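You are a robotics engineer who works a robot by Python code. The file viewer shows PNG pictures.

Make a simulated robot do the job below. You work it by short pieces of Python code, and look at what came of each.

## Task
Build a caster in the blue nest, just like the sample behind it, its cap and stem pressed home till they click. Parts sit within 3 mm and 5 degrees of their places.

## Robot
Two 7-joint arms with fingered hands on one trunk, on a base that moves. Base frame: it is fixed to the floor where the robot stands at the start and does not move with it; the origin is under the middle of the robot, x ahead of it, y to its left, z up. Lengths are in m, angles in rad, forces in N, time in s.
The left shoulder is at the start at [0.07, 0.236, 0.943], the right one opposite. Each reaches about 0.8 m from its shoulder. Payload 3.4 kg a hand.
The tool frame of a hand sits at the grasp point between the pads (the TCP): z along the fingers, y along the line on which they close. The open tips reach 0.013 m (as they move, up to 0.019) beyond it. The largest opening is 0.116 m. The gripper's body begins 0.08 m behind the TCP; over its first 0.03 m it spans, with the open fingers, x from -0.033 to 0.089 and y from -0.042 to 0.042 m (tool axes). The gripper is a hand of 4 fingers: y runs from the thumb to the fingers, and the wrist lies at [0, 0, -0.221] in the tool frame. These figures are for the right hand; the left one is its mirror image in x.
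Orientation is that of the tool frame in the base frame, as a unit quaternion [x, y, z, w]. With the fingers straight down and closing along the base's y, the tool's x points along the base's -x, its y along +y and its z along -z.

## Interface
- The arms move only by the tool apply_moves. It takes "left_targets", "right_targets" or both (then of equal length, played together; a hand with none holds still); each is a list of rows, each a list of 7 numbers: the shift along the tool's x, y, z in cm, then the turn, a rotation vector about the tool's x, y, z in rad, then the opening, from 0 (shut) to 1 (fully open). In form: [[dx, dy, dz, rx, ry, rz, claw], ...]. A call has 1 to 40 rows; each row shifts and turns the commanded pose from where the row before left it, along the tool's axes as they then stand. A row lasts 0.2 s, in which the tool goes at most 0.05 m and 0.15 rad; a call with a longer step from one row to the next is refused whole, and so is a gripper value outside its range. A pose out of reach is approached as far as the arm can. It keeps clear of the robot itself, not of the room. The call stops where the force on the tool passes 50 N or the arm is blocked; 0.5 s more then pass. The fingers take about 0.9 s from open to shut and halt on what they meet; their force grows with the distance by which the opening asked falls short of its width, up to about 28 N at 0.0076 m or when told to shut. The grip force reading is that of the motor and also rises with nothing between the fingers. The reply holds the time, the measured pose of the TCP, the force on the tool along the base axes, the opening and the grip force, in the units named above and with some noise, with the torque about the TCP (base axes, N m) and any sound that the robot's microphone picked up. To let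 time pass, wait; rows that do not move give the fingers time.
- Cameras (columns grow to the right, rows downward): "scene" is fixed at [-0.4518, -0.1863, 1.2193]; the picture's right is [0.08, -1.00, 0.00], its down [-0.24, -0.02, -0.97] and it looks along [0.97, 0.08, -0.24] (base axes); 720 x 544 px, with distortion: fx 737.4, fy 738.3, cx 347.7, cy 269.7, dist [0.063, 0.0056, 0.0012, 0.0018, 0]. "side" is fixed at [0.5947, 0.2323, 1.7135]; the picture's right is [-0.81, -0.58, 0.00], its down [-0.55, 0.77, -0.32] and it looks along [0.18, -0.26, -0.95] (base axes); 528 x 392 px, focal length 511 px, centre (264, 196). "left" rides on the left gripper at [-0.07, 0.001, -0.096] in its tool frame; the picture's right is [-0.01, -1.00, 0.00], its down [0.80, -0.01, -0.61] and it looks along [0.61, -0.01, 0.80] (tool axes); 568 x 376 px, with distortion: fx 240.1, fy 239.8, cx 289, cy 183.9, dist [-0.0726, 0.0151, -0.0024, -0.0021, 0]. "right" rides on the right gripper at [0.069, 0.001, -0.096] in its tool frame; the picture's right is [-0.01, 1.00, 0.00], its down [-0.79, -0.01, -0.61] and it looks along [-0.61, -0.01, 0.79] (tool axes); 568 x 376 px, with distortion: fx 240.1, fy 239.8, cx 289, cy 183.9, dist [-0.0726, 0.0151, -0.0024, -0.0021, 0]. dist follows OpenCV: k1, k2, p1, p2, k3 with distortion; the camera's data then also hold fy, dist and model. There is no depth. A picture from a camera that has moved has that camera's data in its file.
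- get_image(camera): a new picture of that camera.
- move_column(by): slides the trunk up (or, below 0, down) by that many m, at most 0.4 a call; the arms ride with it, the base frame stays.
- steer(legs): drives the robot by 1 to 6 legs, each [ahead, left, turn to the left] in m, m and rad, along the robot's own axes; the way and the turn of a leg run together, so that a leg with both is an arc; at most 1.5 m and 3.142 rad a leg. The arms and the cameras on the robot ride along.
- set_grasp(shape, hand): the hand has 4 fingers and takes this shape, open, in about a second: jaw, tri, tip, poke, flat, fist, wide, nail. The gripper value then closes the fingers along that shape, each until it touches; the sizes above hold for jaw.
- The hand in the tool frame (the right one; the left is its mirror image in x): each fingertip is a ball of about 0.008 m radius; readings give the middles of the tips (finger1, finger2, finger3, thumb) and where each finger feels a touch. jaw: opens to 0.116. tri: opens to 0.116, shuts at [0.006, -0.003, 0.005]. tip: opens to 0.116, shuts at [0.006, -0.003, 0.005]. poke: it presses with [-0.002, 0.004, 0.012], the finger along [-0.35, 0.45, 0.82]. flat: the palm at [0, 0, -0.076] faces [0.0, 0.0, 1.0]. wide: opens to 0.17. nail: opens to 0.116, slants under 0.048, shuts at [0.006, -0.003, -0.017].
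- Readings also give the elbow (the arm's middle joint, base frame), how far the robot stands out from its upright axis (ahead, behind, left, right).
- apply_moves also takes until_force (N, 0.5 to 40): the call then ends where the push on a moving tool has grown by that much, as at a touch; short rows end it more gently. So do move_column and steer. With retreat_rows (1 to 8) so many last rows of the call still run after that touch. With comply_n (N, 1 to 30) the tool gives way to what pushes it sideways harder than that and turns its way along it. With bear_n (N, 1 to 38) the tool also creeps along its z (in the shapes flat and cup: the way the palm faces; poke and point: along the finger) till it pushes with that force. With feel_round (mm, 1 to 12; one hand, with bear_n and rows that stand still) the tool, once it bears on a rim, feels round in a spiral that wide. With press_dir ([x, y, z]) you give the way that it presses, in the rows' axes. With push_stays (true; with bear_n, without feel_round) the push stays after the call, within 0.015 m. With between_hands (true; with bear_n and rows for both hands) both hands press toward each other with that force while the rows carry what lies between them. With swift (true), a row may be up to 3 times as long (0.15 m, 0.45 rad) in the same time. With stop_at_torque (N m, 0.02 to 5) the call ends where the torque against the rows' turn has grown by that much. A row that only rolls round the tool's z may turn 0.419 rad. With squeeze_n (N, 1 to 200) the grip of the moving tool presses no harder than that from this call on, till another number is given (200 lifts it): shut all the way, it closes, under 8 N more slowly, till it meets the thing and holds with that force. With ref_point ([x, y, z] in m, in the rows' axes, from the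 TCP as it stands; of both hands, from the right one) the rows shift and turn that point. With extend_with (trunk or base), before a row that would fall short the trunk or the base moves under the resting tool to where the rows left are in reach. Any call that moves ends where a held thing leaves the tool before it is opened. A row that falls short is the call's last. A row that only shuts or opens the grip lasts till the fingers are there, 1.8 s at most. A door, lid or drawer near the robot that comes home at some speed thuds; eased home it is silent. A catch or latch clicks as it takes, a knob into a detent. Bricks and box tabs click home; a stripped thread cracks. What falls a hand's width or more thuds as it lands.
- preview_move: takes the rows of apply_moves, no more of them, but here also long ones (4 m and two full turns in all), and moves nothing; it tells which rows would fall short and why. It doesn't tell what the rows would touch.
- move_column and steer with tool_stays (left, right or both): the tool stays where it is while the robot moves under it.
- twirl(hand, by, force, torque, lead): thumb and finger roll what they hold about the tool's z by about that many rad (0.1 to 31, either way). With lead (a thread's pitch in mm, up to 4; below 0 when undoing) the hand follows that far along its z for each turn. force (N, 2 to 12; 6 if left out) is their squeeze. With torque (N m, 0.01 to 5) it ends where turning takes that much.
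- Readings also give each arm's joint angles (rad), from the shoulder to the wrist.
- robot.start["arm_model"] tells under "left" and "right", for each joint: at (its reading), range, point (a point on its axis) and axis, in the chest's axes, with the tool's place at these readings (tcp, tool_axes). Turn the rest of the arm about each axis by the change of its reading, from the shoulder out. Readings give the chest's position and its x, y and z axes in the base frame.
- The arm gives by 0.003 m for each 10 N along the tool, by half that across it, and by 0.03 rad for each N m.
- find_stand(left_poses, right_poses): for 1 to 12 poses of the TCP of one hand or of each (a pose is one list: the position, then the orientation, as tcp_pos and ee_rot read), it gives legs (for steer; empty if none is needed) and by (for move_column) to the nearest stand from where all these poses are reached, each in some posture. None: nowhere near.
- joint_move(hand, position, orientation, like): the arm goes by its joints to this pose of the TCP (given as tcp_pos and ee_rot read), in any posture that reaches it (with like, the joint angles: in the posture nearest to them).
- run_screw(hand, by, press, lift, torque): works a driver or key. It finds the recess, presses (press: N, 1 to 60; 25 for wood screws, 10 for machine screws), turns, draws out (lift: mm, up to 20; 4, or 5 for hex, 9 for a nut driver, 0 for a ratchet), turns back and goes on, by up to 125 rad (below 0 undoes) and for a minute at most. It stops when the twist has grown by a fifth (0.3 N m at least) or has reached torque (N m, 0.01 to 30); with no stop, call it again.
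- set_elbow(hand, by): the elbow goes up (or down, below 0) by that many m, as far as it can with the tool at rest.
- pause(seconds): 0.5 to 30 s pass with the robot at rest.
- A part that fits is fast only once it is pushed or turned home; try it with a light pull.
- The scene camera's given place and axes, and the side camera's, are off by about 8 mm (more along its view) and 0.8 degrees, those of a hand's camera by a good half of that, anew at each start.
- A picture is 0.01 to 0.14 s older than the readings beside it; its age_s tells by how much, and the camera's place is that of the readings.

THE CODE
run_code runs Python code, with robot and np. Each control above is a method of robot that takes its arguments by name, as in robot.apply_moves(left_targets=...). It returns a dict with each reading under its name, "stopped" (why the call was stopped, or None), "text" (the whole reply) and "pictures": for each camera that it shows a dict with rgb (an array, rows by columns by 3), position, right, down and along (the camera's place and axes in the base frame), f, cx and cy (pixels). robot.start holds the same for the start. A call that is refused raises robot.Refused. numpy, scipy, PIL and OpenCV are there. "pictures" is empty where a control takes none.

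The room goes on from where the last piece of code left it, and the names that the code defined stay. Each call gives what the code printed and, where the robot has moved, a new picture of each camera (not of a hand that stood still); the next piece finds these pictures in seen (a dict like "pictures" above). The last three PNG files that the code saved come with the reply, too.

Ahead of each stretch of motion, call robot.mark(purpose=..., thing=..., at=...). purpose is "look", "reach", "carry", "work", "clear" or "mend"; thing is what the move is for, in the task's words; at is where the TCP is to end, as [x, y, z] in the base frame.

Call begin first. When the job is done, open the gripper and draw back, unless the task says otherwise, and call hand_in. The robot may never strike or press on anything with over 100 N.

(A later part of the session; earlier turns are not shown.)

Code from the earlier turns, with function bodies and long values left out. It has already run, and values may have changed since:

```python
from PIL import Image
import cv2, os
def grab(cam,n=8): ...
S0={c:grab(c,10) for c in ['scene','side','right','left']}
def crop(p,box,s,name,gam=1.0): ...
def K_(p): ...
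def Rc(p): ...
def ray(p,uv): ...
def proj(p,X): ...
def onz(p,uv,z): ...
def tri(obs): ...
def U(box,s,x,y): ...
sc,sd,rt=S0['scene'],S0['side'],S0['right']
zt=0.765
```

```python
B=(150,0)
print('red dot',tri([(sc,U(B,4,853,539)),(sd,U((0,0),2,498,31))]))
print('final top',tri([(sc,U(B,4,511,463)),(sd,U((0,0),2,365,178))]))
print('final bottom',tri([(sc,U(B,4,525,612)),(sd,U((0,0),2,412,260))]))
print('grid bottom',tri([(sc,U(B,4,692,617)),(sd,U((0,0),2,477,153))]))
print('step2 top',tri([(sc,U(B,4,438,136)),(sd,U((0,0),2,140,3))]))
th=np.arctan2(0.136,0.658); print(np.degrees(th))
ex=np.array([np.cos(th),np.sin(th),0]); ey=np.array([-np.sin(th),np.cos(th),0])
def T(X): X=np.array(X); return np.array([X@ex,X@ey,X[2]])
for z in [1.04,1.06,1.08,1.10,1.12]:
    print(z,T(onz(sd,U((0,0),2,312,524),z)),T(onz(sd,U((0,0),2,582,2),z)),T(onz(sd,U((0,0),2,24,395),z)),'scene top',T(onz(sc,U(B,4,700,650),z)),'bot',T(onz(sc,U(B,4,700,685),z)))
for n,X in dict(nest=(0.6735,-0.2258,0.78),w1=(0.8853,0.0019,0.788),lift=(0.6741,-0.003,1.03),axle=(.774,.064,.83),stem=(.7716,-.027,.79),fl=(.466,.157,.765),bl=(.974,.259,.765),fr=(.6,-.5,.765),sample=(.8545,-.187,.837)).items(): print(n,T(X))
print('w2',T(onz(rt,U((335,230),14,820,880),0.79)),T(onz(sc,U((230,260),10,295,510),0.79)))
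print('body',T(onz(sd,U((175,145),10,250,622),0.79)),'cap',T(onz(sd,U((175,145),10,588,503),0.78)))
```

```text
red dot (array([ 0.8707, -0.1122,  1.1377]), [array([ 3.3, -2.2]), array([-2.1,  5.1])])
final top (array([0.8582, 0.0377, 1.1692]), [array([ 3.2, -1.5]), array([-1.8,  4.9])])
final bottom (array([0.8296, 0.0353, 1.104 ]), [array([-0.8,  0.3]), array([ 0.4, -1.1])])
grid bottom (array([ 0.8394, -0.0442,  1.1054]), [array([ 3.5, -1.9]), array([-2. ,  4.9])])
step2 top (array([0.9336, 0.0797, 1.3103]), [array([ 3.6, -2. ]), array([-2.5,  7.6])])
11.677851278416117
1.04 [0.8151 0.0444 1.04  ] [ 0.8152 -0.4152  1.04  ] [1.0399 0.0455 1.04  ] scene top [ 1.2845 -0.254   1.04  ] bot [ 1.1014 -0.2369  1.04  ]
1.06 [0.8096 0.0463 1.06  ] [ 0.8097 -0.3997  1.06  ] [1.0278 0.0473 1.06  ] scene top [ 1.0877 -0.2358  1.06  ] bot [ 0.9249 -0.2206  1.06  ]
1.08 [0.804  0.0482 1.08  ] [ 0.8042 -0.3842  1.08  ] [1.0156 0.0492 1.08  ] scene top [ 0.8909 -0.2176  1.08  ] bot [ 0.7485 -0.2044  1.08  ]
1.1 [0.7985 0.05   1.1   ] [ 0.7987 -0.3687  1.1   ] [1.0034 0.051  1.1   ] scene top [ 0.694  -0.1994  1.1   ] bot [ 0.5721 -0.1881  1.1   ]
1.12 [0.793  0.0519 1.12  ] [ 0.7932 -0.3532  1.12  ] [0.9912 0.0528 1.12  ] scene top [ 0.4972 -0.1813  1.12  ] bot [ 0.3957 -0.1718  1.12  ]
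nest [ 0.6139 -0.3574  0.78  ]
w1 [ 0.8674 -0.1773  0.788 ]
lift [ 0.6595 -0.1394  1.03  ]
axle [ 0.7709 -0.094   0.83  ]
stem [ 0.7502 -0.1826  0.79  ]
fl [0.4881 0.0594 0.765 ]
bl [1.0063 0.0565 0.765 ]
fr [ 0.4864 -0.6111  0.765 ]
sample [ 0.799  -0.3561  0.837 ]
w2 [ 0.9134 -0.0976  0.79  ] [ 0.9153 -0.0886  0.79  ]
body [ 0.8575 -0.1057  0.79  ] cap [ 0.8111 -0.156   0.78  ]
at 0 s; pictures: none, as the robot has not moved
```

```python
from scipy.spatial.transform import Rotation as Rot
lf=S0['left']
for z in [0.1,0.15,0.2,0.25]: print('base front',z,onz(lf,(320,95),z),onz(lf,(320,104),z),onz(lf,(271,130),z),onz(lf,(372,130),z))
print('chest front',onz(lf,(340,229),0.8),onz(lf,(340,229),0.85))
print('leg feet',T(onz(rt,U((150,40),3,655,65),0)),T(onz(rt,U((150,40),3,235,165),0)))
for z in [.15,.2,.25,.3]: print('low shelf',z,T(onz(rt,U((150,40),3,716,115),z)),T(onz(rt,U((150,40),3,195,228),z)))
print('wall',T(onz(rt,U((150,40),3,165,0),0)),T(onz(rt,U((150,40),3,222,150),0)),T(onz(lf,(441,30),0)),T(onz(lf,(433,160),0)))
def Bs(u,v,z): return u*ex+v*ey+np.array([0,0,z])
def Rdown(yaw=0,tilt=0,az=None):
    # yaw: about world z relative to table; tilt: wrist leans towards azimuth az (table frame, deg; 180 = towards robot)
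    R0=np.array([[-1,0,0],[0,1,0],[0,0,-1.]])
    R=Rot.from_euler('z',th+np.radians(yaw)).as_matrix()@R0
    if tilt:
        a=th+np.radians(180+yaw if az is None else az)
        d=np.array([np.cos(a),np.sin(a),0]); ax=np.cross([0,0,1],d)
        R=Rot.from_rotvec(ax*np.radians(tilt)).as_matrix()@R
    return R
def pose(p,R): return list(map(float,p))+list(map(float,Rot.from_matrix(R).as_quat()))
for tilt in [0,10,20]:
    ps=[pose(Bs(.915,-.093,.785),Rdown(0,tilt)),pose(Bs(.771,-.094,.82),Rdown(0,tilt)),pose(Bs(.614,-.357,.80),Rdown(0,tilt)),pose(Bs(.53,-.38,.81),Rdown(0,0))]
    print(tilt,robot.find_stand(right_poses=ps)['text'])
```

```text
base front 0.1 [ 0.2189 -0.0006  0.1   ] [ 0.1788 -0.0039  0.1   ] [0.0498 0.2202 0.1   ] [ 0.0573 -0.2665  0.1   ]
base front 0.15 [0.234  0.0059 0.15  ] [0.1957 0.0027 0.15  ] [0.0728 0.2163 0.15  ] [ 0.08   -0.2475  0.15  ]
base front 0.2 [0.2491 0.0123 0.2   ] [0.2127 0.0094 0.2   ] [0.0959 0.2124 0.2   ] [ 0.1027 -0.2286  0.2   ]
base front 0.25 [0.2642 0.0188 0.25  ] [0.2297 0.016  0.25  ] [0.1189 0.2086 0.25  ] [ 0.1254 -0.2097  0.25  ]
chest front [0.1334 0.0186 0.8   ] [0.189  0.0348 0.85  ]
leg feet [0.5082 0.0488 0.    ] [ 0.519  -0.5843  0.    ]
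low shelf 0.15 [0.5486 0.0852 0.15  ] [ 0.5526 -0.6237  0.15  ]
low shelf 0.2 [0.5331 0.0679 0.2   ] [ 0.5369 -0.6041  0.2   ]
low shelf 0.25 [0.5176 0.0507 0.25  ] [ 0.5212 -0.5844  0.25  ]
low shelf 0.3 [0.5021 0.0335 0.3   ] [ 0.5055 -0.5648  0.3   ]
wall [ 0.2862 -0.5995  0.    ] [ 0.4934 -0.5956  0.    ] [ 0.366  -0.5969 -0.    ] [-0.3073 -0.6608  0.    ]
0 legs: [[0.225, 0.0, 0.0], [0.0, 0.0, 1.047]]
by: 0.0
10 legs: [[0.225, 0.0, 0.0], [0.0, 0.0, 1.047]]
by: 0.0
20 legs: [[0.225, 0.3, 0.0], [0.0, 0.0, 0.524]]
by: 0.0
at 0 s; pictures: scene, side
```

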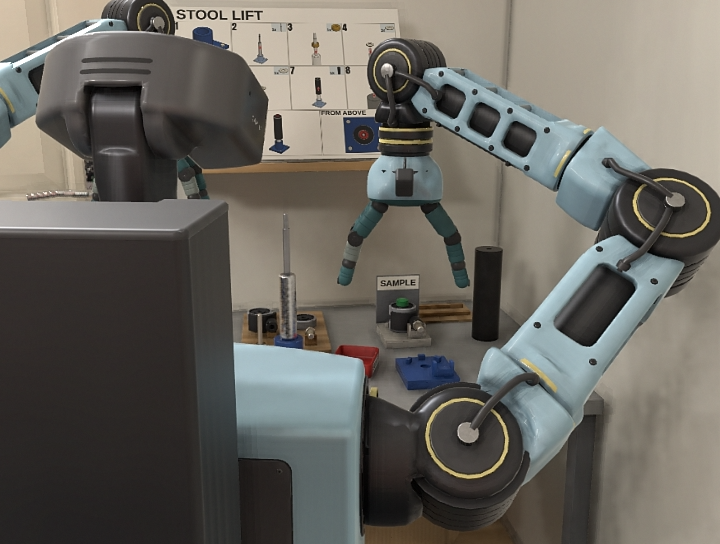

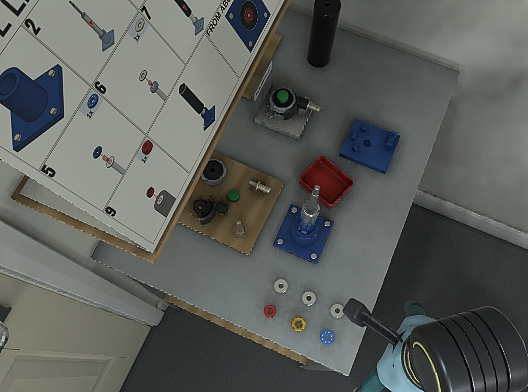

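```python
from scipy.optimize import least_squares
AM=robot.start['arm_model']['right']
q0=np.array(AM['at']); PT=np.array(AM['point']); AX=np.array(AM['axis']); AX/=np.linalg.norm(AX,axis=1)[:,None]
QR=np.array(AM['range']); TCP0=np.array(AM['tcp']); TA=Rot.from_matrix(np.array(AM['tool_axes']).T).as_matrix()
def fk(q,Cp,CR):
    R=np.eye(3);t=np.zeros(3);pts=[];axs=[]
    for i in range(7):
        pts.append(R@PT[i]+t); axs.append(R@AX[i])
        Ri=Rot.from_rotvec(AX[i]*(q[i]-q0[i])).as_matrix()
        t=t+R@(PT[i]-Ri@PT[i]); R=R@Ri
    return Cp+CR@(R@TCP0+t),CR@R@TA,np.array(pts)@CR.T+Cp,np.array(axs)@CR.T
def ik(p,R,Cp,CR,qi,ez=None,w=0.01):
    def f(q):
        a,b,pts,_=fk(q,Cp,CR)
        r=list((a-p)*10)+list(Rot.from_matrix(b@R.T).as_rotvec()*2)+list((q-qi)*w)
        if ez is not None: r.append((pts[3][2]-ez)*1.0)
        return r
    s=least_squares(f,np.clip(qi,QR[:,0]+1e-3,QR[:,1]-1e-3),bounds=(QR[:,0],QR[:,1]))
    a,b,pts,_=fk(s.x,Cp,CR)
    return s.x,np.linalg.norm(a-p),pts
def Rlean(az,tilt):
    # wrist leans to azimuth az (table frame); camera (tool +x) on the upper side
    a=th+np.radians(az); d=np.array([np.cos(a),np.sin(a),0]); t=np.radians(tilt); Z=np.array([0,0,1.])
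    z=-(d*np.sin(t)+Z*np.cos(t)); x=-d*np.cos(t)+Z*np.sin(t)
    return np.array([x,np.cross(z,x),z]).T
def spheres(q,Cp,CR,half=0.03):
    p,R,pts,axs=fk(q,Cp,CR); S=[]
    for s in np.linspace(0,1,6): S.append(('up',pts[1]+(pts[3]-pts[1])*s,0.06))
    for s in np.linspace(0,1,10): S.append(('fore',pts[3]+(pts[5]-pts[3])*s,0.055-0.015*s))
    for s in (-.025,.025): S.append(('wrist',pts[5]+axs[5]*s,0.04))
    for z in (-.18,-.14,-.105): S.append(('hand',p+R@[0,0,z],0.045))
    S.append(('cam',p+R@[0.07,0,-.1],0.025))
    for sx in(-1,1):
        for sy in(-1,1):
            S.append(('knuckle',p+R@[.019*sx,max(.035,half*.9)*sy,-.05],0.016))
    return S
def dbox(x,lo,hi): return np.linalg.norm(np.maximum(0,np.maximum(np.array(lo)-x,x-np.array(hi))))
def dcyl(x,u,v,r,zt): return np.hypot(max(0,np.hypot(x[0]-u,x[1]-v)-r),max(0,x[2]-zt))
OB=dict(rod=lambda x:dcyl(x,.66,-.139,.006,1.03),pole=lambda x:dcyl(x,.66,-.139,.016,.93),shelf=lambda x:dbox(x,(.80,-.45,1.068),(1.05,.05,1.5)),
        wall=lambda x:x[1]+.605,tube=lambda x:dcyl(x,.78,-.507,.025,.94),sample=lambda x:dbox(x,(.83,-.40,.76),(.86,-.31,.885)),table=lambda x:dbox(x,(.487,-.61,.7),(1.0,.06,.765)),nest=lambda x:dcyl(x,.614,-.357,.03,.84))
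def clear(q,Cp,CR,half=.03):
    S=spheres(q,Cp,CR,half); out={}
    for k,f in OB.items():
        d=[(f(T(c))-r,n) for n,c,r in S]; m=min(d); out[k]=(round(m[0],3),m[1])
    return {k:v for k,v in out.items() if v[0]<0.07}
keys=dict(axle=((.771,-.094,.815),-100),w1=((.867,-.177,.785),-115),body=((.84,-.106,.795),-110),w2=((.915,-.093,.785),-120),cap=((.811,-.156,.78),-110),nest=((.614,-.357,.86),-110))
for (ub,vb,hd,zc) in [(0.2,-0.02,15,1.03),(0.2,-0.02,15,1.1)]:
    Cp=Bs(ub,vb,zc);CR=Rot.from_euler('z',th+np.radians(hd)).as_matrix()
    print('stand',ub,vb,hd,zc)
    for k,(P_,az) in keys.items():
        for ez in (0.92,1.05):
            q,e,pts=ik(Bs(*P_),Rlean(az,36),Cp,CR,np.array([1.5,.8,-1.2,1.2,-.5,1.2,-1.5]),ez)
            print(k,ez,np.round(q,2),round(e,4),'elbow',np.round(T(pts[3]),2),clear(q,Cp,CR))
```

```text
stand 0.2 -0.02 15 1.03
axle 0.92 [ 0.75  0.95 -0.61  1.7  -1.61  1.35 -2.22] 0.0 elbow [ 0.51 -0.4   0.92] {'rod': (np.float64(0.047), 'knuckle'), 'pole': (np.float64(0.037), 'knuckle'), 'shelf': (np.float64(0.05), 'wrist'), 'table': (np.float64(0.063), 'knuckle'), 'nest': (np.float64(0.048), 'fore')}
axle 1.05 [ 1.77  1.12 -1.93  1.7  -1.08  0.88 -2.34] 0.0 elbow [ 0.52 -0.42  1.05] {'rod': (np.float64(0.047), 'knuckle'), 'pole': (np.float64(0.037), 'knuckle'), 'shelf': (np.float64(0.05), 'fore'), 'table': (np.float64(0.063), 'knuckle')}
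w1 0.92 [ 0.81  0.89 -0.59  1.3  -1.68  1.29 -2.33] 0.0 elbow [ 0.52 -0.39  0.92] {'shelf': (np.float64(0.054), 'wrist'), 'sample': (np.float64(0.014), 'hand'), 'table': (np.float64(0.033), 'knuckle'), 'nest': (np.float64(0.038), 'fore')}
w1 1.05 [ 1.77  1.03 -2.09  1.3  -0.86  0.82 -2.5 ] 0.0 elbow [ 0.54 -0.4   1.05] {'shelf': (np.float64(0.052), 'wrist'), 'sample': (np.float64(0.014), 'hand'), 'table': (np.float64(0.033), 'knuckle')}
body 0.92 [ 0.86  0.85 -0.69  1.44 -1.69  1.28 -2.21] 0.0 elbow [ 0.53 -0.37  0.92] {'shelf': (np.float64(0.047), 'wrist'), 'sample': (np.float64(0.064), 'wrist'), 'table': (np.float64(0.043), 'knuckle'), 'nest': (np.float64(0.037), 'fore')}
body 1.05 [ 1.74  0.98 -2.    1.44 -1.    0.8  -2.34] 0.0 elbow [ 0.55 -0.39  1.05] {'shelf': (np.float64(0.045), 'wrist'), 'sample': (np.float64(0.063), 'wrist'), 'table': (np.float64(0.043), 'knuckle')}
w2 0.92 [ 1.    0.6  -0.66  1.05 -1.9   1.26 -2.22] 0.0 elbow [ 0.57 -0.31  0.92] {'pole': (np.float64(0.065), 'fore'), 'shelf': (np.float64(0.055), 'wrist'), 'sample': (np.float64(0.069), 'wrist'), 'table': (np.float64(0.033), 'knuckle'), 'nest': (np.float64(0.03), 'up')}
w2 1.05 [ 1.71  0.71 -2.1   1.05 -0.8   0.75 -2.35] 0.0 elbow [ 0.58 -0.33  1.05] {'shelf': (np.float64(0.04), 'fore'), 'sample': (np.float64(0.068), 'wrist'), 'table': (np.float64(0.033), 'knuckle')}
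cap 0.92 [ 0.67  1.01 -0.57  1.57 -1.61  1.24 -2.27] 0.0 elbow [ 0.5  -0.42  0.92] {'sample': (np.float64(0.043), 'hand'), 'table': (np.float64(0.028), 'knuckle'), 'nest': (np.float64(0.044), 'fore')}
cap 1.05 [ 1.81  1.16 -2.11  1.57 -0.99  0.78 -2.42] 0.0 elbow [ 0.52 -0.43  1.05] {'shelf': (np.float64(0.067), 'wrist'), 'sample': (np.float64(0.043), 'hand'), 'table': (np.float64(0.028), 'knuckle')}
nest 0.92 [ 2.32  2.24 -1.93  2.06 -1.3   1.67 -2.54] 0.0 elbow [ 0.29 -0.48  0.92] {'wall': (np.float64(0.065), 'wrist'), 'nest': (np.float64(0.04), 'knuckle')}
nest 1.05 [ 1.44  2.17 -1.47  2.06 -0.94  1.25 -2.75] 0.0 elbow [ 0.27 -0.5   1.05] {'wall': (np.float64(0.047), 'up'), 'nest': (np.float64(0.04), 'knuckle')}
stand 0.2 -0.02 15 1.1
axle 0.92 [ 0.47  0.7  -0.32  1.64 -1.88  1.44 -2.36] 0.0 elbow [ 0.49 -0.36  0.92] {'rod': (np.float64(0.047), 'knuckle'), 'pole': (np.float64(0.037), 'knuckle'), 'shelf': (np.float64(0.05), 'fore'), 'table': (np.float64(0.063), 'knuckle'), 'nest': (np.float64(0.055), 'fore')}
axle 1.05 [ 1.19  1.1  -1.42  1.64 -1.32  0.91 -2.34] 0.0 elbow [ 0.52 -0.42  1.05] {'rod': (np.float64(0.047), 'knuckle'), 'pole': (np.float64(0.037), 'knuckle'), 'shelf': (np.float64(0.05), 'fore'), 'table': (np.float64(0.063), 'knuckle')}
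w1 0.92 [ 0.59  0.57 -0.13  1.2  -2.07  1.41 -2.52] 0.0 elbow [ 0.51 -0.33  0.92] {'shelf': (np.float64(0.052), 'wrist'), 'sample': (np.float64(0.014), 'hand'), 'table': (np.float64(0.033), 'knuckle'), 'nest': (np.float64(0.043), 'fore')}
w1 1.05 [ 1.26  1.01 -1.55  1.2  -1.12  0.84 -2.51] 0.0 elbow [ 0.54 -0.4   1.05] {'shelf': (np.float64(0.052), 'wrist'), 'sample': (np.float64(0.014), 'hand'), 'table': (np.float64(0.033), 'knuckle')}
body 0.92 [ 0.6   0.58 -0.31  1.36 -2.02  1.38 -2.38] 0.0 elbow [ 0.51 -0.33  0.92] {'shelf': (np.float64(0.045), 'wrist'), 'sample': (np.float64(0.063), 'wrist'), 'table': (np.float64(0.043), 'knuckle'), 'nest': (np.float64(0.049), 'fore')}
body 1.05 [ 1.28  0.96 -1.54  1.36 -1.25  0.83 -2.34] 0.0 elbow [ 0.55 -0.39  1.05] {'shelf': (np.float64(0.045), 'wrist'), 'sample': (np.float64(0.063), 'wrist'), 'table': (np.float64(0.043), 'knuckle')}
w2 0.92 [ 0.8   0.25 -0.02  0.93 -2.46  1.36 -2.5 ] 0.0002 elbow [ 0.55 -0.24  0.94] {'rod': (np.float64(0.034), 'fore'), 'pole': (np.float64(0.026), 'fore'), 'shelf': (np.float64(0.052), 'wrist'), 'sample': (np.float64(0.067), 'wrist'), 'table': (np.float64(0.033), 'knuckle')}
w2 1.05 [ 1.36  0.7  -1.67  0.93 -1.11  0.78 -2.36] 0.0 elbow [ 0.58 -0.32  1.05] {'shelf': (np.float64(0.04), 'fore'), 'sample': (np.float64(0.068), 'wrist'), 'table': (np.float64(0.033), 'knuckle')}
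cap 0.92 [ 0.42  0.73 -0.25  1.48 -1.9   1.33 -2.42] 0.0 elbow [ 0.48 -0.37  0.92] {'shelf': (np.float64(0.067), 'wrist'), 'sample': (np.float64(0.043), 'hand'), 'table': (np.float64(0.028), 'knuckle'), 'nest': (np.float64(0.045), 'fore')}
cap 1.05 [ 1.19  1.14 -1.51  1.48 -1.23  0.8  -2.42] 0.0 elbow [ 0.51 -0.42  1.05] {'shelf': (np.float64(0.067), 'wrist'), 'sample': (np.float64(0.043), 'hand'), 'table': (np.float64(0.028), 'knuckle')}
nest 0.92 [ 2.6   2.46 -2.17  2.03 -1.58  1.78 -2.66] 0.0 elbow [ 0.29 -0.44  0.92] {'wall': (np.float64(0.065), 'wrist'), 'nest': (np.float64(0.04), 'knuckle')}
nest 1.05 [ 1.87  2.19 -1.93  2.03 -1.2   1.27 -2.75] 0.0 elbow [ 0.27 -0.49  1.05] {'wall': (np.float64(0.051), 'up'), 'nest': (np.float64(0.04), 'knuckle')}
at 0 s; pictures: none, as the robot has not moved
```

```python
LOG=[]
def st(r,full=False):
    global last
    last=r
    p=np.array(r['right_tcp_pos']); R=Rot.from_quat(r['right_ee_rot']).as_matrix()
    print('t',r['t'],'stopped',r['stopped'],'tcpT',T(p),'F',r['right_ft_force'],'M',r['right_moment'],'w',r['right_grip_width'],r['right_grip_force'])
    print(' q',r['right_joint angles'],'elbowT',np.round(T(r['right_elbow']),3),'chest',r['chest position'])
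    if full: print(r['text'])
    return p,R
robot.mark(purpose='reach',thing='axle',at=[float(x) for x in Bs(.771,-.094,.82)])
r=robot.move_column(by=0.10); st(r)
r=robot.steer(legs=[[0.182,0,0.414]]); st(r,True)
```

```text
t 1.9 stopped None tcpT [ 0.3198 -0.2601  1.1153] F [-0.2, 0.1, -0.6] M [0.02, -0.03, 0.01] w 0.1159 0.0
 q [2.361, 0.81, -1.573, 1.731, -0.892, 2.011, 2.651] elbowT [ 0.126 -0.45   1.193] chest [0.002, -0.0008, 1.041]
t 4.3 stopped None tcpT [ 0.5768 -0.1076  1.1161] F [0.0, -0.1, -0.6] M [0.0, 0.03, -0.04] w 0.1159 0.0
 q [2.363, 0.808, -1.573, 1.73, -0.89, 2.012, 2.651] elbowT [ 0.482 -0.357  1.191] chest [0.1788, 0.0385, 1.0416]
t: 4.3
left_tcp_pos: [0.5527, 0.3537, 1.1719]
left_ee_rot: [-0.207, 0.978, 0.002, 0.0]
left_ft_force: [0.0, 0.6, 0.2]
left_moment: [0.02, 0.0, 0.02]
left_grip_width: 0.1159
left_grip_force: 0.1
left_shape: jaw
left_fingertips: [[-0.0192, 0.0663, 0.0047], [0.0188, 0.0663, 0.0056], [0.0187, -0.0661, 0.0051], [-0.0188, -0.0659, 0.0049]]
left_joint angles: [2.464, 0.283, -1.93, 0.939, -0.826, 2.012, -0.902]
left_elbow: [0.2875, 0.3988, 1.2492]
right_tcp_pos: [0.5866, 0.0114, 1.1161]
right_ee_rot: [-0.207, 0.978, 0.001, -0.001]
right_ft_force: [0.0, -0.1, -0.6]
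right_moment: [0.0, 0.03, -0.04]
right_grip_width: 0.1159
right_grip_force: 0.0
right_shape: jaw
right_fingertips: [[0.0186, 0.0663, 0.0047], [-0.0189, 0.0654, 0.0047], [-0.0191, -0.0661, 0.0054], [0.0191, -0.0664, 0.005]]
right_joint angles: [2.363, 0.808, -1.573, 1.73, -0.89, 2.012, 2.651]
right_elbow: [0.5441, -0.2525, 1.1913]
trunk travel left (down, up): [-0.549, 0.391]
robot x, y, heading: [0.1735, 0.0376, 0.414]
stands out: [0.567, 0.263, 0.361, 0.479]
chest position: [0.1788, 0.0385, 1.0416]
chest axes: [[0.9149, 0.4038, -0.002], [-0.4038, 0.9149, 0.0005], [0.0021, 0.0003, 1.0]]
at 4 s; pictures: scene, right, left, side
```

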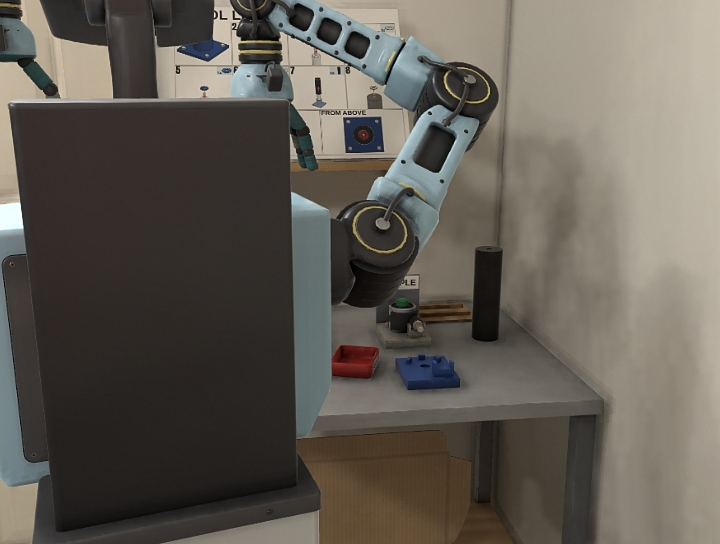

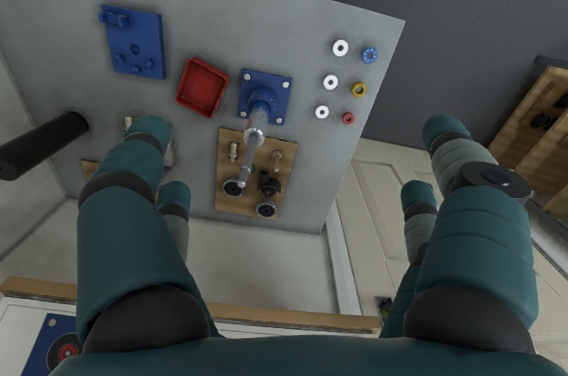

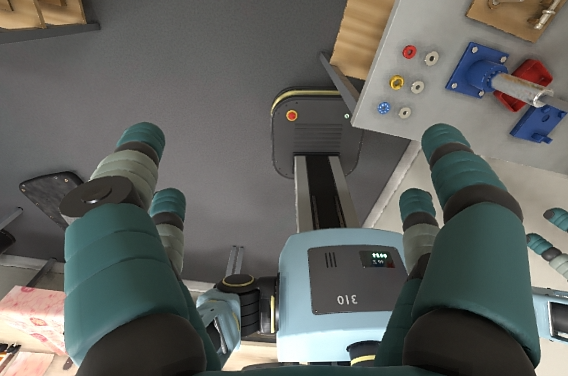

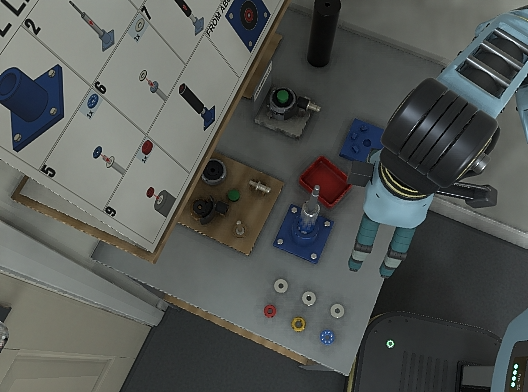

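```python
def cur():
    global last
    return np.array(last['right_tcp_pos']),Rot.from_quat(last['right_ee_rot']).as_matrix()
def grab(cam,n=8):
    acc=[];ps=[];Rs=[]
    for i in range(n):
        r=robot.get_image(camera=cam)
        p=r['pictures'][cam]; acc.append(p['rgb'].astype(np.float32)); ps.append(p['position']); Rs.append(Rc(p))
    q=dict(p); q['rgb']=np.clip(np.mean(acc,0),0,255).astype(np.uint8); q['f32']=np.mean(acc,0)
    q['position']=np.mean(ps,0); M=Rot.from_matrix(np.array(Rs)).mean().as_matrix(); q['right'],q['down'],q['along']=M
    q['pstd']=np.std(ps,0); q['tcp']=cur()
    return q
S1={c:grab(c,10) for c in ['scene','side','right','left']}
print(S1['right']['pstd'],robot.get_image(camera='right').keys())
crop(S1['right'],(90,0,400,240),4,'a.png',0.8)
crop(S1['side'],(320,60,528,300),4,'b.png',0.7)
crop(S1['scene'],(340,260,520,430),6,'c.png',0.7)
r1=S1['right']
print('shelf edge',[T(onz(r1,uv,z)) for uv,z in [((280,303),1.068),((280,320),1.087),((378,317),1.068),((378,333),1.087),((10,278),1.068),((3,293),1.087)]])
```

```text
[0. 0. 0.] dict_keys(['stopped', 'text', 'taken', 'pictures'])
shelf edge [array([ 0.8   , -0.0751,  1.068 ]), array([ 0.8041, -0.0739,  1.087 ]), array([0.8179, 0.066 , 1.068 ]), array([0.8238, 0.0633, 1.087 ]), array([ 0.8228, -0.4001,  1.068 ]), array([ 0.8197, -0.3896,  1.087 ])]
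at 4 s; pictures: a.png, b.png, c.png
```

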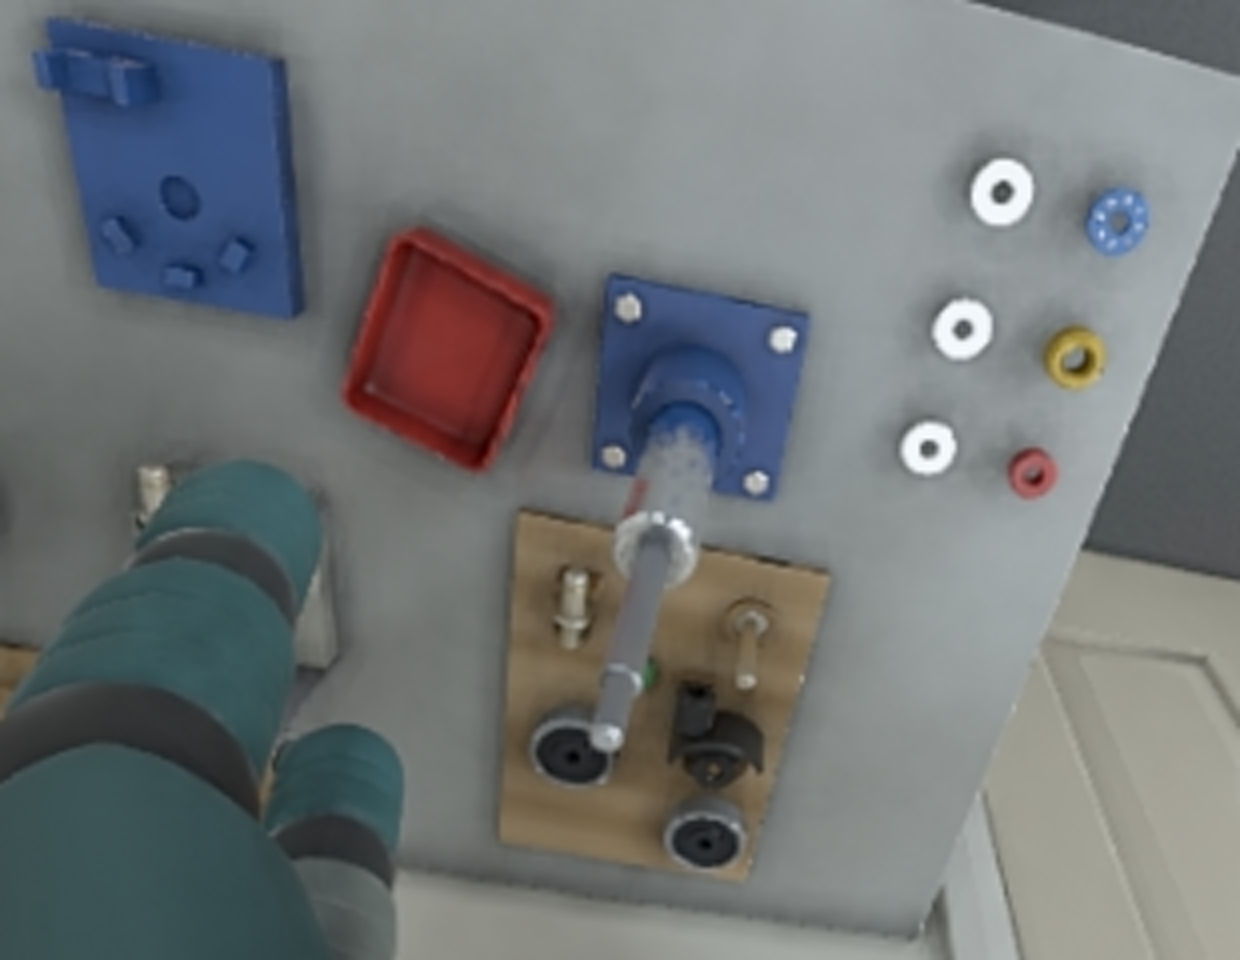

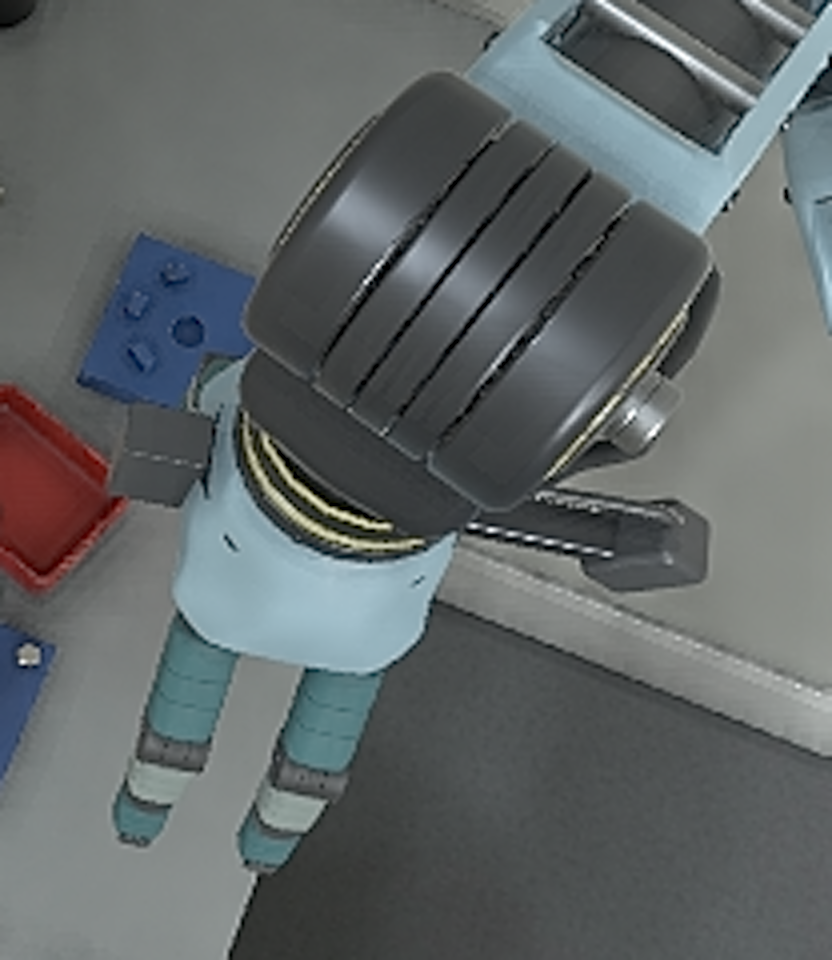

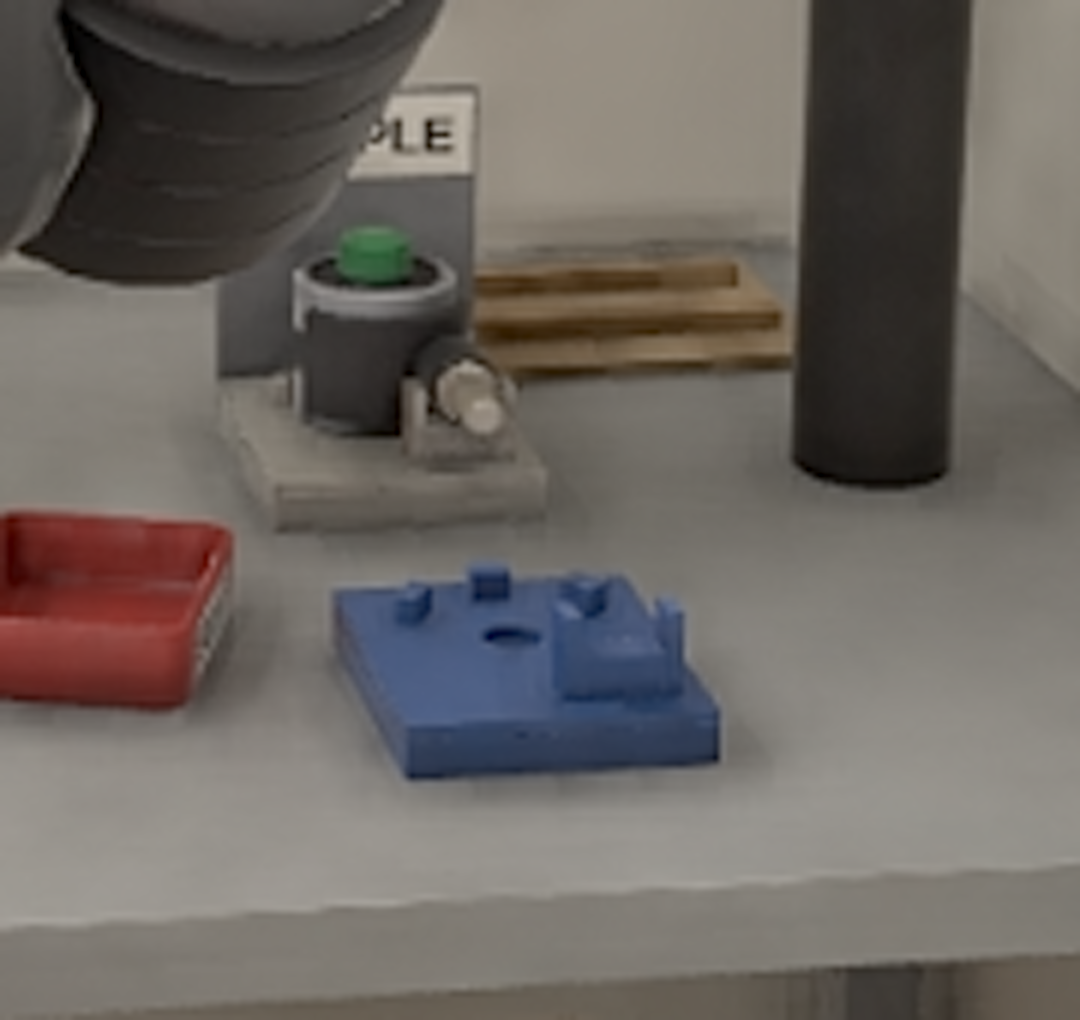

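```python
r=robot.set_grasp(shape='tip',hand='right'); st(r); print(r['right_fingertips'])
def chest(): return np.array(last['chest position']),Rot.from_matrix(np.array(last['chest axes']).T).as_matrix()
Cp,CR=chest(); qc=np.array(last['right_joint angles'])
print('model vs reading',fk(qc,Cp,CR)[0]-cur()[0])
for ez in (0.98,1.05):
    q1,e,pts=ik(Bs(.655,-.29,.88),Rlean(-110,36),Cp,CR,np.array([1.6,1.8,-1.6,2.0,-1.,1.1,-2.5]),ez)
    print(q1,e,T(pts[3]))
    for s in np.linspace(0,1,11):
        q=qc+(q1-qc)*s; p,R,pts,_=fk(q,Cp,CR)
        tips=[p+R@[.019*a,.066*b,.005] for a in(-1,1) for b in (-1,1)]
        print(round(s,1),np.round(T(p),3),'tips-rod',round(min(OB['rod'](T(t)) for t in tips),3),{k:float(v[0]) for k,v in clear(q,Cp,CR,.06).items()})
```

```text
t 5.2 stopped None tcpT [ 0.5779 -0.1091  1.1152] F [0.5, 0.0, 0.3] M [-0.01, 0.0, 0.0] w 0.1159 0.1
 q [2.363, 0.808, -1.573, 1.73, -0.89, 2.012, 2.651] elbowT [ 0.482 -0.357  1.191] chest [0.1793, 0.0388, 1.0416]
[[0.0186, 0.0663, 0.0047], [-0.0189, 0.0654, 0.0047], [-0.0191, -0.0661, 0.0054], [0.0191, -0.0664, 0.005]]
model vs reading [-0.0032  0.0016  0.0006]
[ 2.4094  1.8997 -2.1822  1.9628 -1.247   1.4311 -2.4255] 1.208130134594687e-05 [ 0.3239 -0.4816  0.9815]
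0.0 [ 0.575 -0.107  1.116] tips-rod 0.097 {}
0.1 [ 0.596 -0.129  1.102] tips-rod 0.07 {}
0.2 [ 0.614 -0.152  1.085] tips-rod 0.058 {}
0.3 [ 0.629 -0.176  1.066] tips-rod 0.053 {}
0.4 [ 0.642 -0.199  1.045] tips-rod 0.047 {'rod': 0.069}
0.5 [ 0.651 -0.221  1.021] tips-rod 0.035 {'rod': 0.058}
0.6 [ 0.658 -0.242  0.995] tips-rod 0.033 {'rod': 0.054, 'shelf': 0.063}
0.7 [ 0.661 -0.259  0.968] tips-rod 0.053 {'shelf': 0.056, 'wall': 0.069}
0.8 [ 0.661 -0.273  0.939] tips-rod 0.066 {'shelf': 0.067, 'wall': 0.063}
0.9 [ 0.659 -0.284  0.909] tips-rod 0.09 {'wall': 0.062}
1.0 [ 0.655 -0.29   0.88 ] tips-rod 0.121 {'wall': 0.063, 'nest': 0.056}
[ 1.4725  1.8285 -1.4355  1.9627 -1.0294  1.2076 -2.5317] 6.589873278625636e-07 [ 0.3156 -0.4888  1.0496]
0.0 [ 0.575 -0.107  1.116] tips-rod 0.097 {}
0.1 [ 0.592 -0.113  1.093] tips-rod 0.052 {}
0.2 [ 0.608 -0.122  1.069] tips-rod 0.027 {'rod': 0.064}
0.3 [ 0.622 -0.133  1.045] tips-rod 0.022 {'rod': 0.041}
0.4 [ 0.634 -0.146  1.02 ] tips-rod 0.036 {'rod': 0.032}
0.5 [ 0.645 -0.162  0.996] tips-rod 0.031 {'rod': 0.017}
0.6 [ 0.653 -0.181  0.971] tips-rod 0.012 {'rod': 0.005, 'shelf': 0.059}
0.7 [ 0.658 -0.204  0.946] tips-rod 0.011 {'rod': 0.029, 'shelf': 0.057}
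0.8 [ 0.661 -0.23   0.923] tips-rod 0.028 {'rod': 0.053, 'shelf': 0.069, 'wall': 0.065}
0.9 [ 0.66  -0.259  0.9  ] tips-rod 0.071 {'wall': 0.059}
1.0 [ 0.655 -0.29   0.88 ] tips-rod 0.121 {'wall': 0.056, 'nest': 0.056}
at 5 s; pictures: scene, side
```

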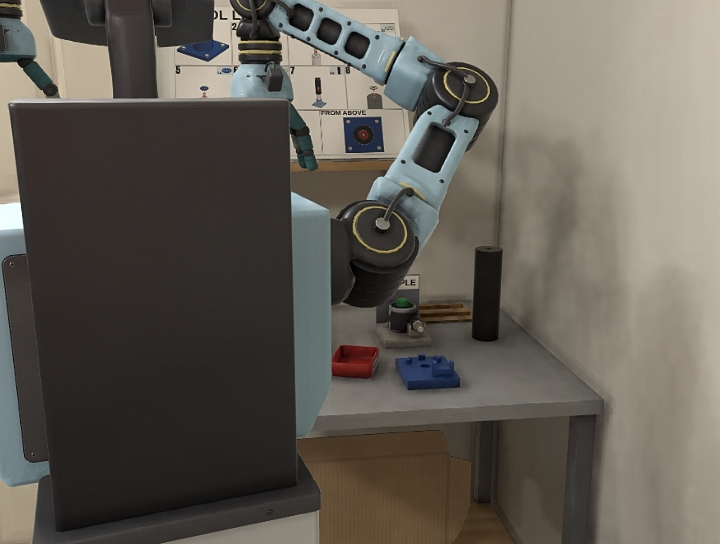

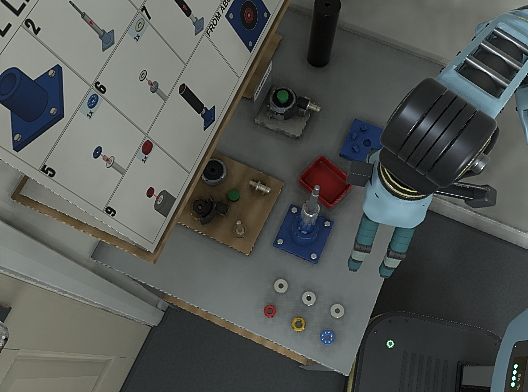

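```python
a=robot.get_image(camera='right')['pictures']['right']
print(a['position'],S1['right']['position'],Rc(a)-Rc(S1['right']))
from scipy.spatial.transform import Slerp
def rows_from(poses,p0,R0,claws):
    rows=[];p,R=p0,R0
    for (p1,R1),c in zip(poses,claws):
        d=R.T@(p1-p)*100; w=Rot.from_matrix(R.T@R1).as_rotvec()
        rows.append([float(x) for x in d]+[float(x) for x in w]+[float(c)]); p,R=p1,R1
    return rows
def simulate(poses,ez=None,half=.03,every=3):
    Cp,CR=chest(); q=np.array(last['right_joint angles'])
    for i,(p,R) in enumerate(poses):
        q,e,pts=ik(p,R,Cp,CR,q,ez,w=0.02)
        if i%every==0 or i==len(poses)-1: print(i,np.round(T(p),3),np.round(q,2),round(e,4),'el',np.round(T(pts[3]),2),{k:float(v[0]) for k,v in clear(q,Cp,CR,half).items()})
p0,R0=cur()
def sm(s): s=np.clip(s,0,1); return s*s*(3-2*s)
n=32; poses=[]
az0=np.degrees(np.arctan2(T(-R0[:,0])[1],T(-R0[:,0])[0])); print(az0)
A=T(p0); Bq=np.array([.56,-.33,1.08]); C=np.array([.655,-.29,.885])
for i in range(1,n+1):
    s=i/n; ss=0.7*s+0.3*sm(s)
    Pp=(1-ss)**2*A+2*ss*(1-ss)*Bq+ss**2*C
    poses.append((Bs(*Pp),Rlean(az0+(250-az0)*s,36*sm((s-.5)/.5))))
rows=rows_from(poses,p0,R0,np.linspace(1,0.6,n))
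print(max(np.linalg.norm(r[3:6]) for r in rows))
simulate(poses,half=.06)
print(robot.preview_move(right_targets=rows)['text'])
```

```text
[ 0.5242 -0.0171  1.2111] [ 0.5235 -0.0188  1.2115] [[ 0.      0.      0.0029]
 [ 0.001  -0.0015 -0.0003]
 [-0.0013  0.0021 -0.0003]]
12.22372261365556
0.14229404757961275
0 [ 0.577 -0.119  1.114] [ 2.4   0.84 -1.62  1.75 -0.89  2.01  2.49] 0.0 el [ 0.47 -0.37  1.19] {}
3 [ 0.575 -0.151  1.107] [ 2.48  0.95 -1.71  1.81 -0.88  2.01  2.03] 0.0 el [ 0.46 -0.39  1.18] {}
6 [ 0.575 -0.184  1.096] [ 2.57  1.05 -1.83  1.86 -0.9   2.01  1.56] 0.0 el [ 0.44 -0.41  1.17] {}
9 [ 0.577 -0.215  1.082] [ 2.68  1.14 -1.97  1.91 -0.93  2.01  1.09] 0.0 el [ 0.42 -0.43  1.16] {}
12 [ 0.581 -0.242  1.063] [ 2.76  1.23 -2.09  1.95 -0.99  2.01  0.62] 0.0 el [ 0.41 -0.45  1.14] {}
15 [ 0.588 -0.265  1.04 ] [ 2.79  1.32 -2.16  1.97 -1.07  2.01  0.17] 0.0 el [ 0.4  -0.46  1.12] {}
18 [ 0.598 -0.281  1.014] [ 2.76  1.42 -2.17  2.04 -1.21  1.99 -0.25] 0.0 el [ 0.39 -0.47  1.1 ] {}
21 [ 0.61  -0.291  0.984] [ 2.76  1.59 -2.18  2.18 -1.4   1.93 -0.67] 0.0 el [ 0.38 -0.48  1.05] {'wall': 0.068}
24 [ 0.623 -0.296  0.953] [ 2.74  1.85 -2.17  2.28 -1.57  1.82 -1.16] 0.0 el [ 0.35 -0.48  0.99] {'wall': 0.066}
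27 [ 0.637 -0.295  0.923] [ 2.72  2.06 -2.2   2.24 -1.58  1.68 -1.71] 0.0 el [ 0.32 -0.47  0.94] {}
30 [ 0.651 -0.292  0.894] [ 2.76  2.07 -2.34  2.04 -1.44  1.61 -2.22] 0.0 el [ 0.33 -0.46  0.93] {}
31 [ 0.655 -0.29   0.885] [ 2.79  2.02 -2.41  1.96 -1.38  1.61 -2.37] 0.0 el [ 0.34 -0.47  0.94] {'nest': 0.061}
every row is in reach
right fingertips at the last pose, as now bent (base frame): [[0.766, -0.142, 0.893], [0.762, -0.172, 0.871], [0.631, -0.153, 0.87], [0.636, -0.122, 0.893]]
at 5 s; pictures: scene, side
```

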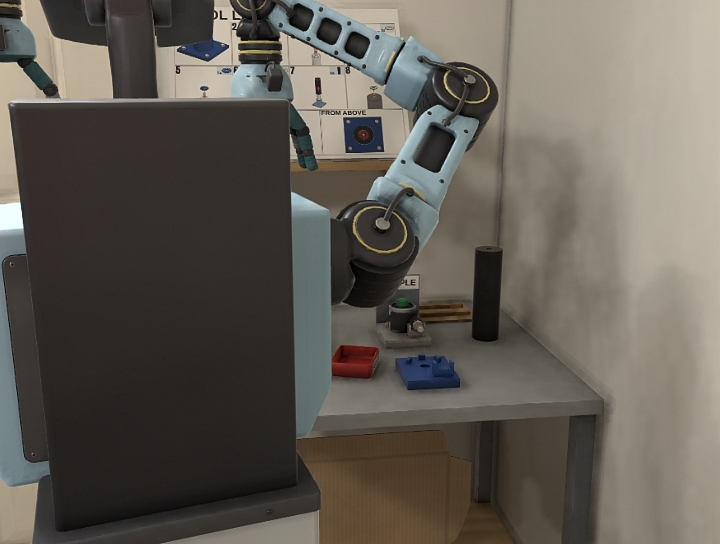

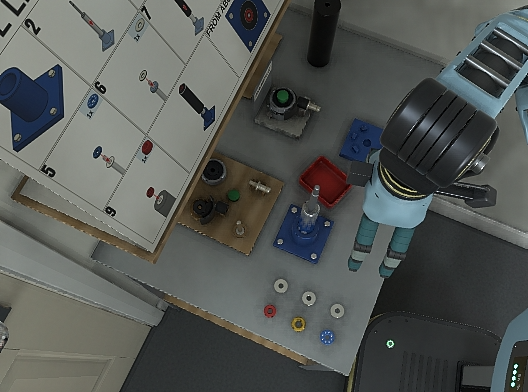

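```python
robot.mark(purpose='reach',thing='axle',at=[float(x) for x in Bs(.771,-.094,.82)])
r=robot.apply_moves(right_targets=rows); st(r); print(r['right_fingertips'])
CMD=poses[-1]; print(cur()[0]-CMD[0],Rot.from_matrix(cur()[1]@CMD[1].T).as_rotvec())
S2={c:grab(c,8) for c in ['scene','side','right']}; S2['right']['cmd']=CMD
crop(S2['right'],(0,0,568,376),2,'a.png',0.8)
```

```text
t 12.1 stopped None tcpT [ 0.6535 -0.2887  0.8859] F [0.0, -1.4, 0.5] M [0.04, -0.05, 0.01] w 0.0701 0.0
 q [2.435, 1.906, -2.182, 1.977, -1.25, 1.449, -2.405] elbowT [ 0.324 -0.481  0.978] chest [0.1786, 0.0364, 1.042]
[[0.0192, 0.0416, 0.0047], [-0.0189, 0.0416, 0.0056], [-0.0193, -0.0421, 0.0053], [0.019, -0.0433, 0.0048]]
[-0.0017  0.0009  0.0009] [ 0.0016 -0.0021  0.0002]
at 12 s; pictures: scene, right, side, a.png
```

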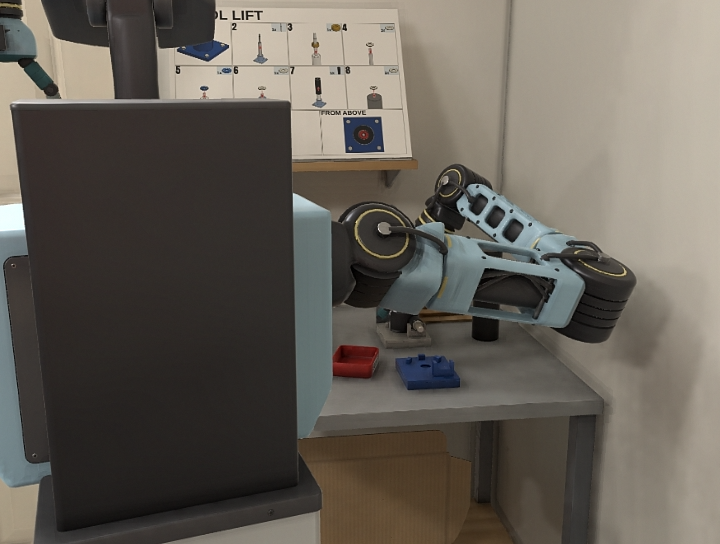

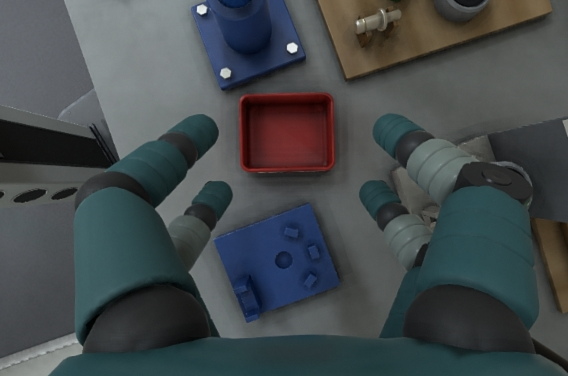

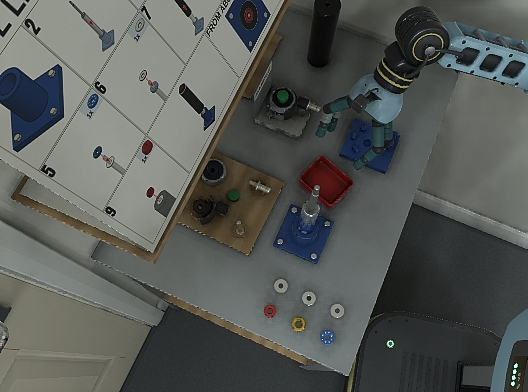

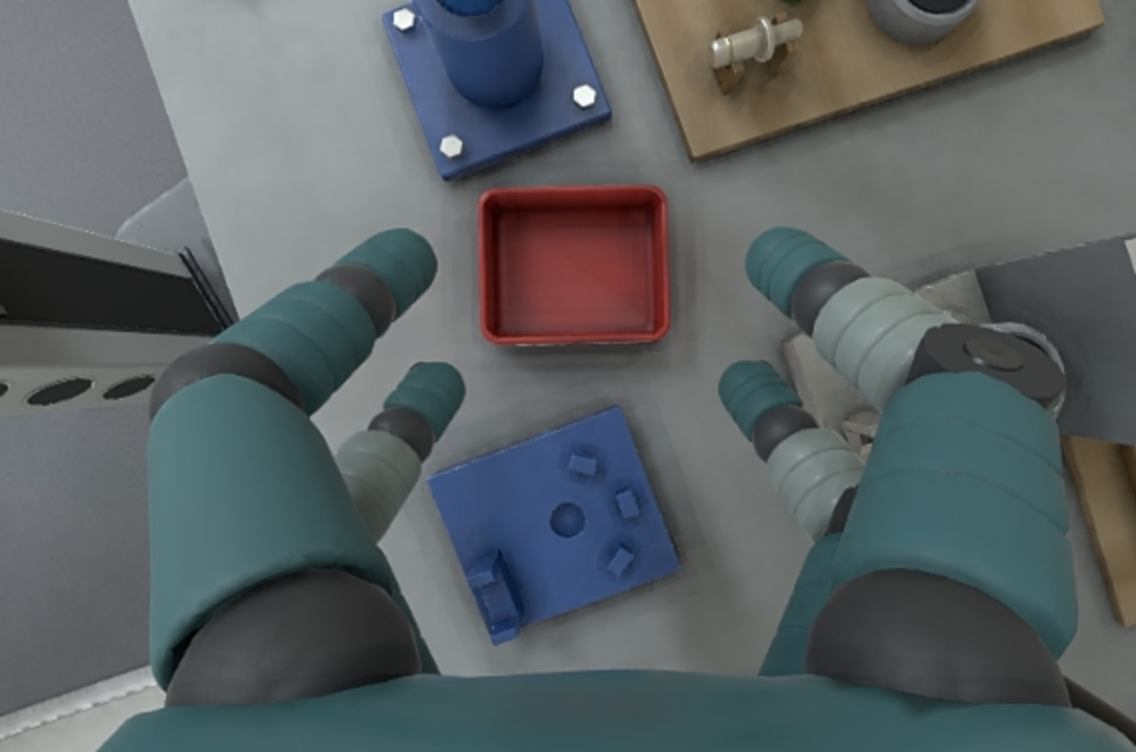

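```python
r2=S2['right']
crop(r2,(205,195,350,330),8,'a.png',0.7)
crop(r2,(180,0,500,100),4,'b.png',0.8)
crop(S1['right'],(205,120,305,225),10,'c.png',0.7)
```

```text
at 12 s; pictures: a.png, b.png, c.png
```

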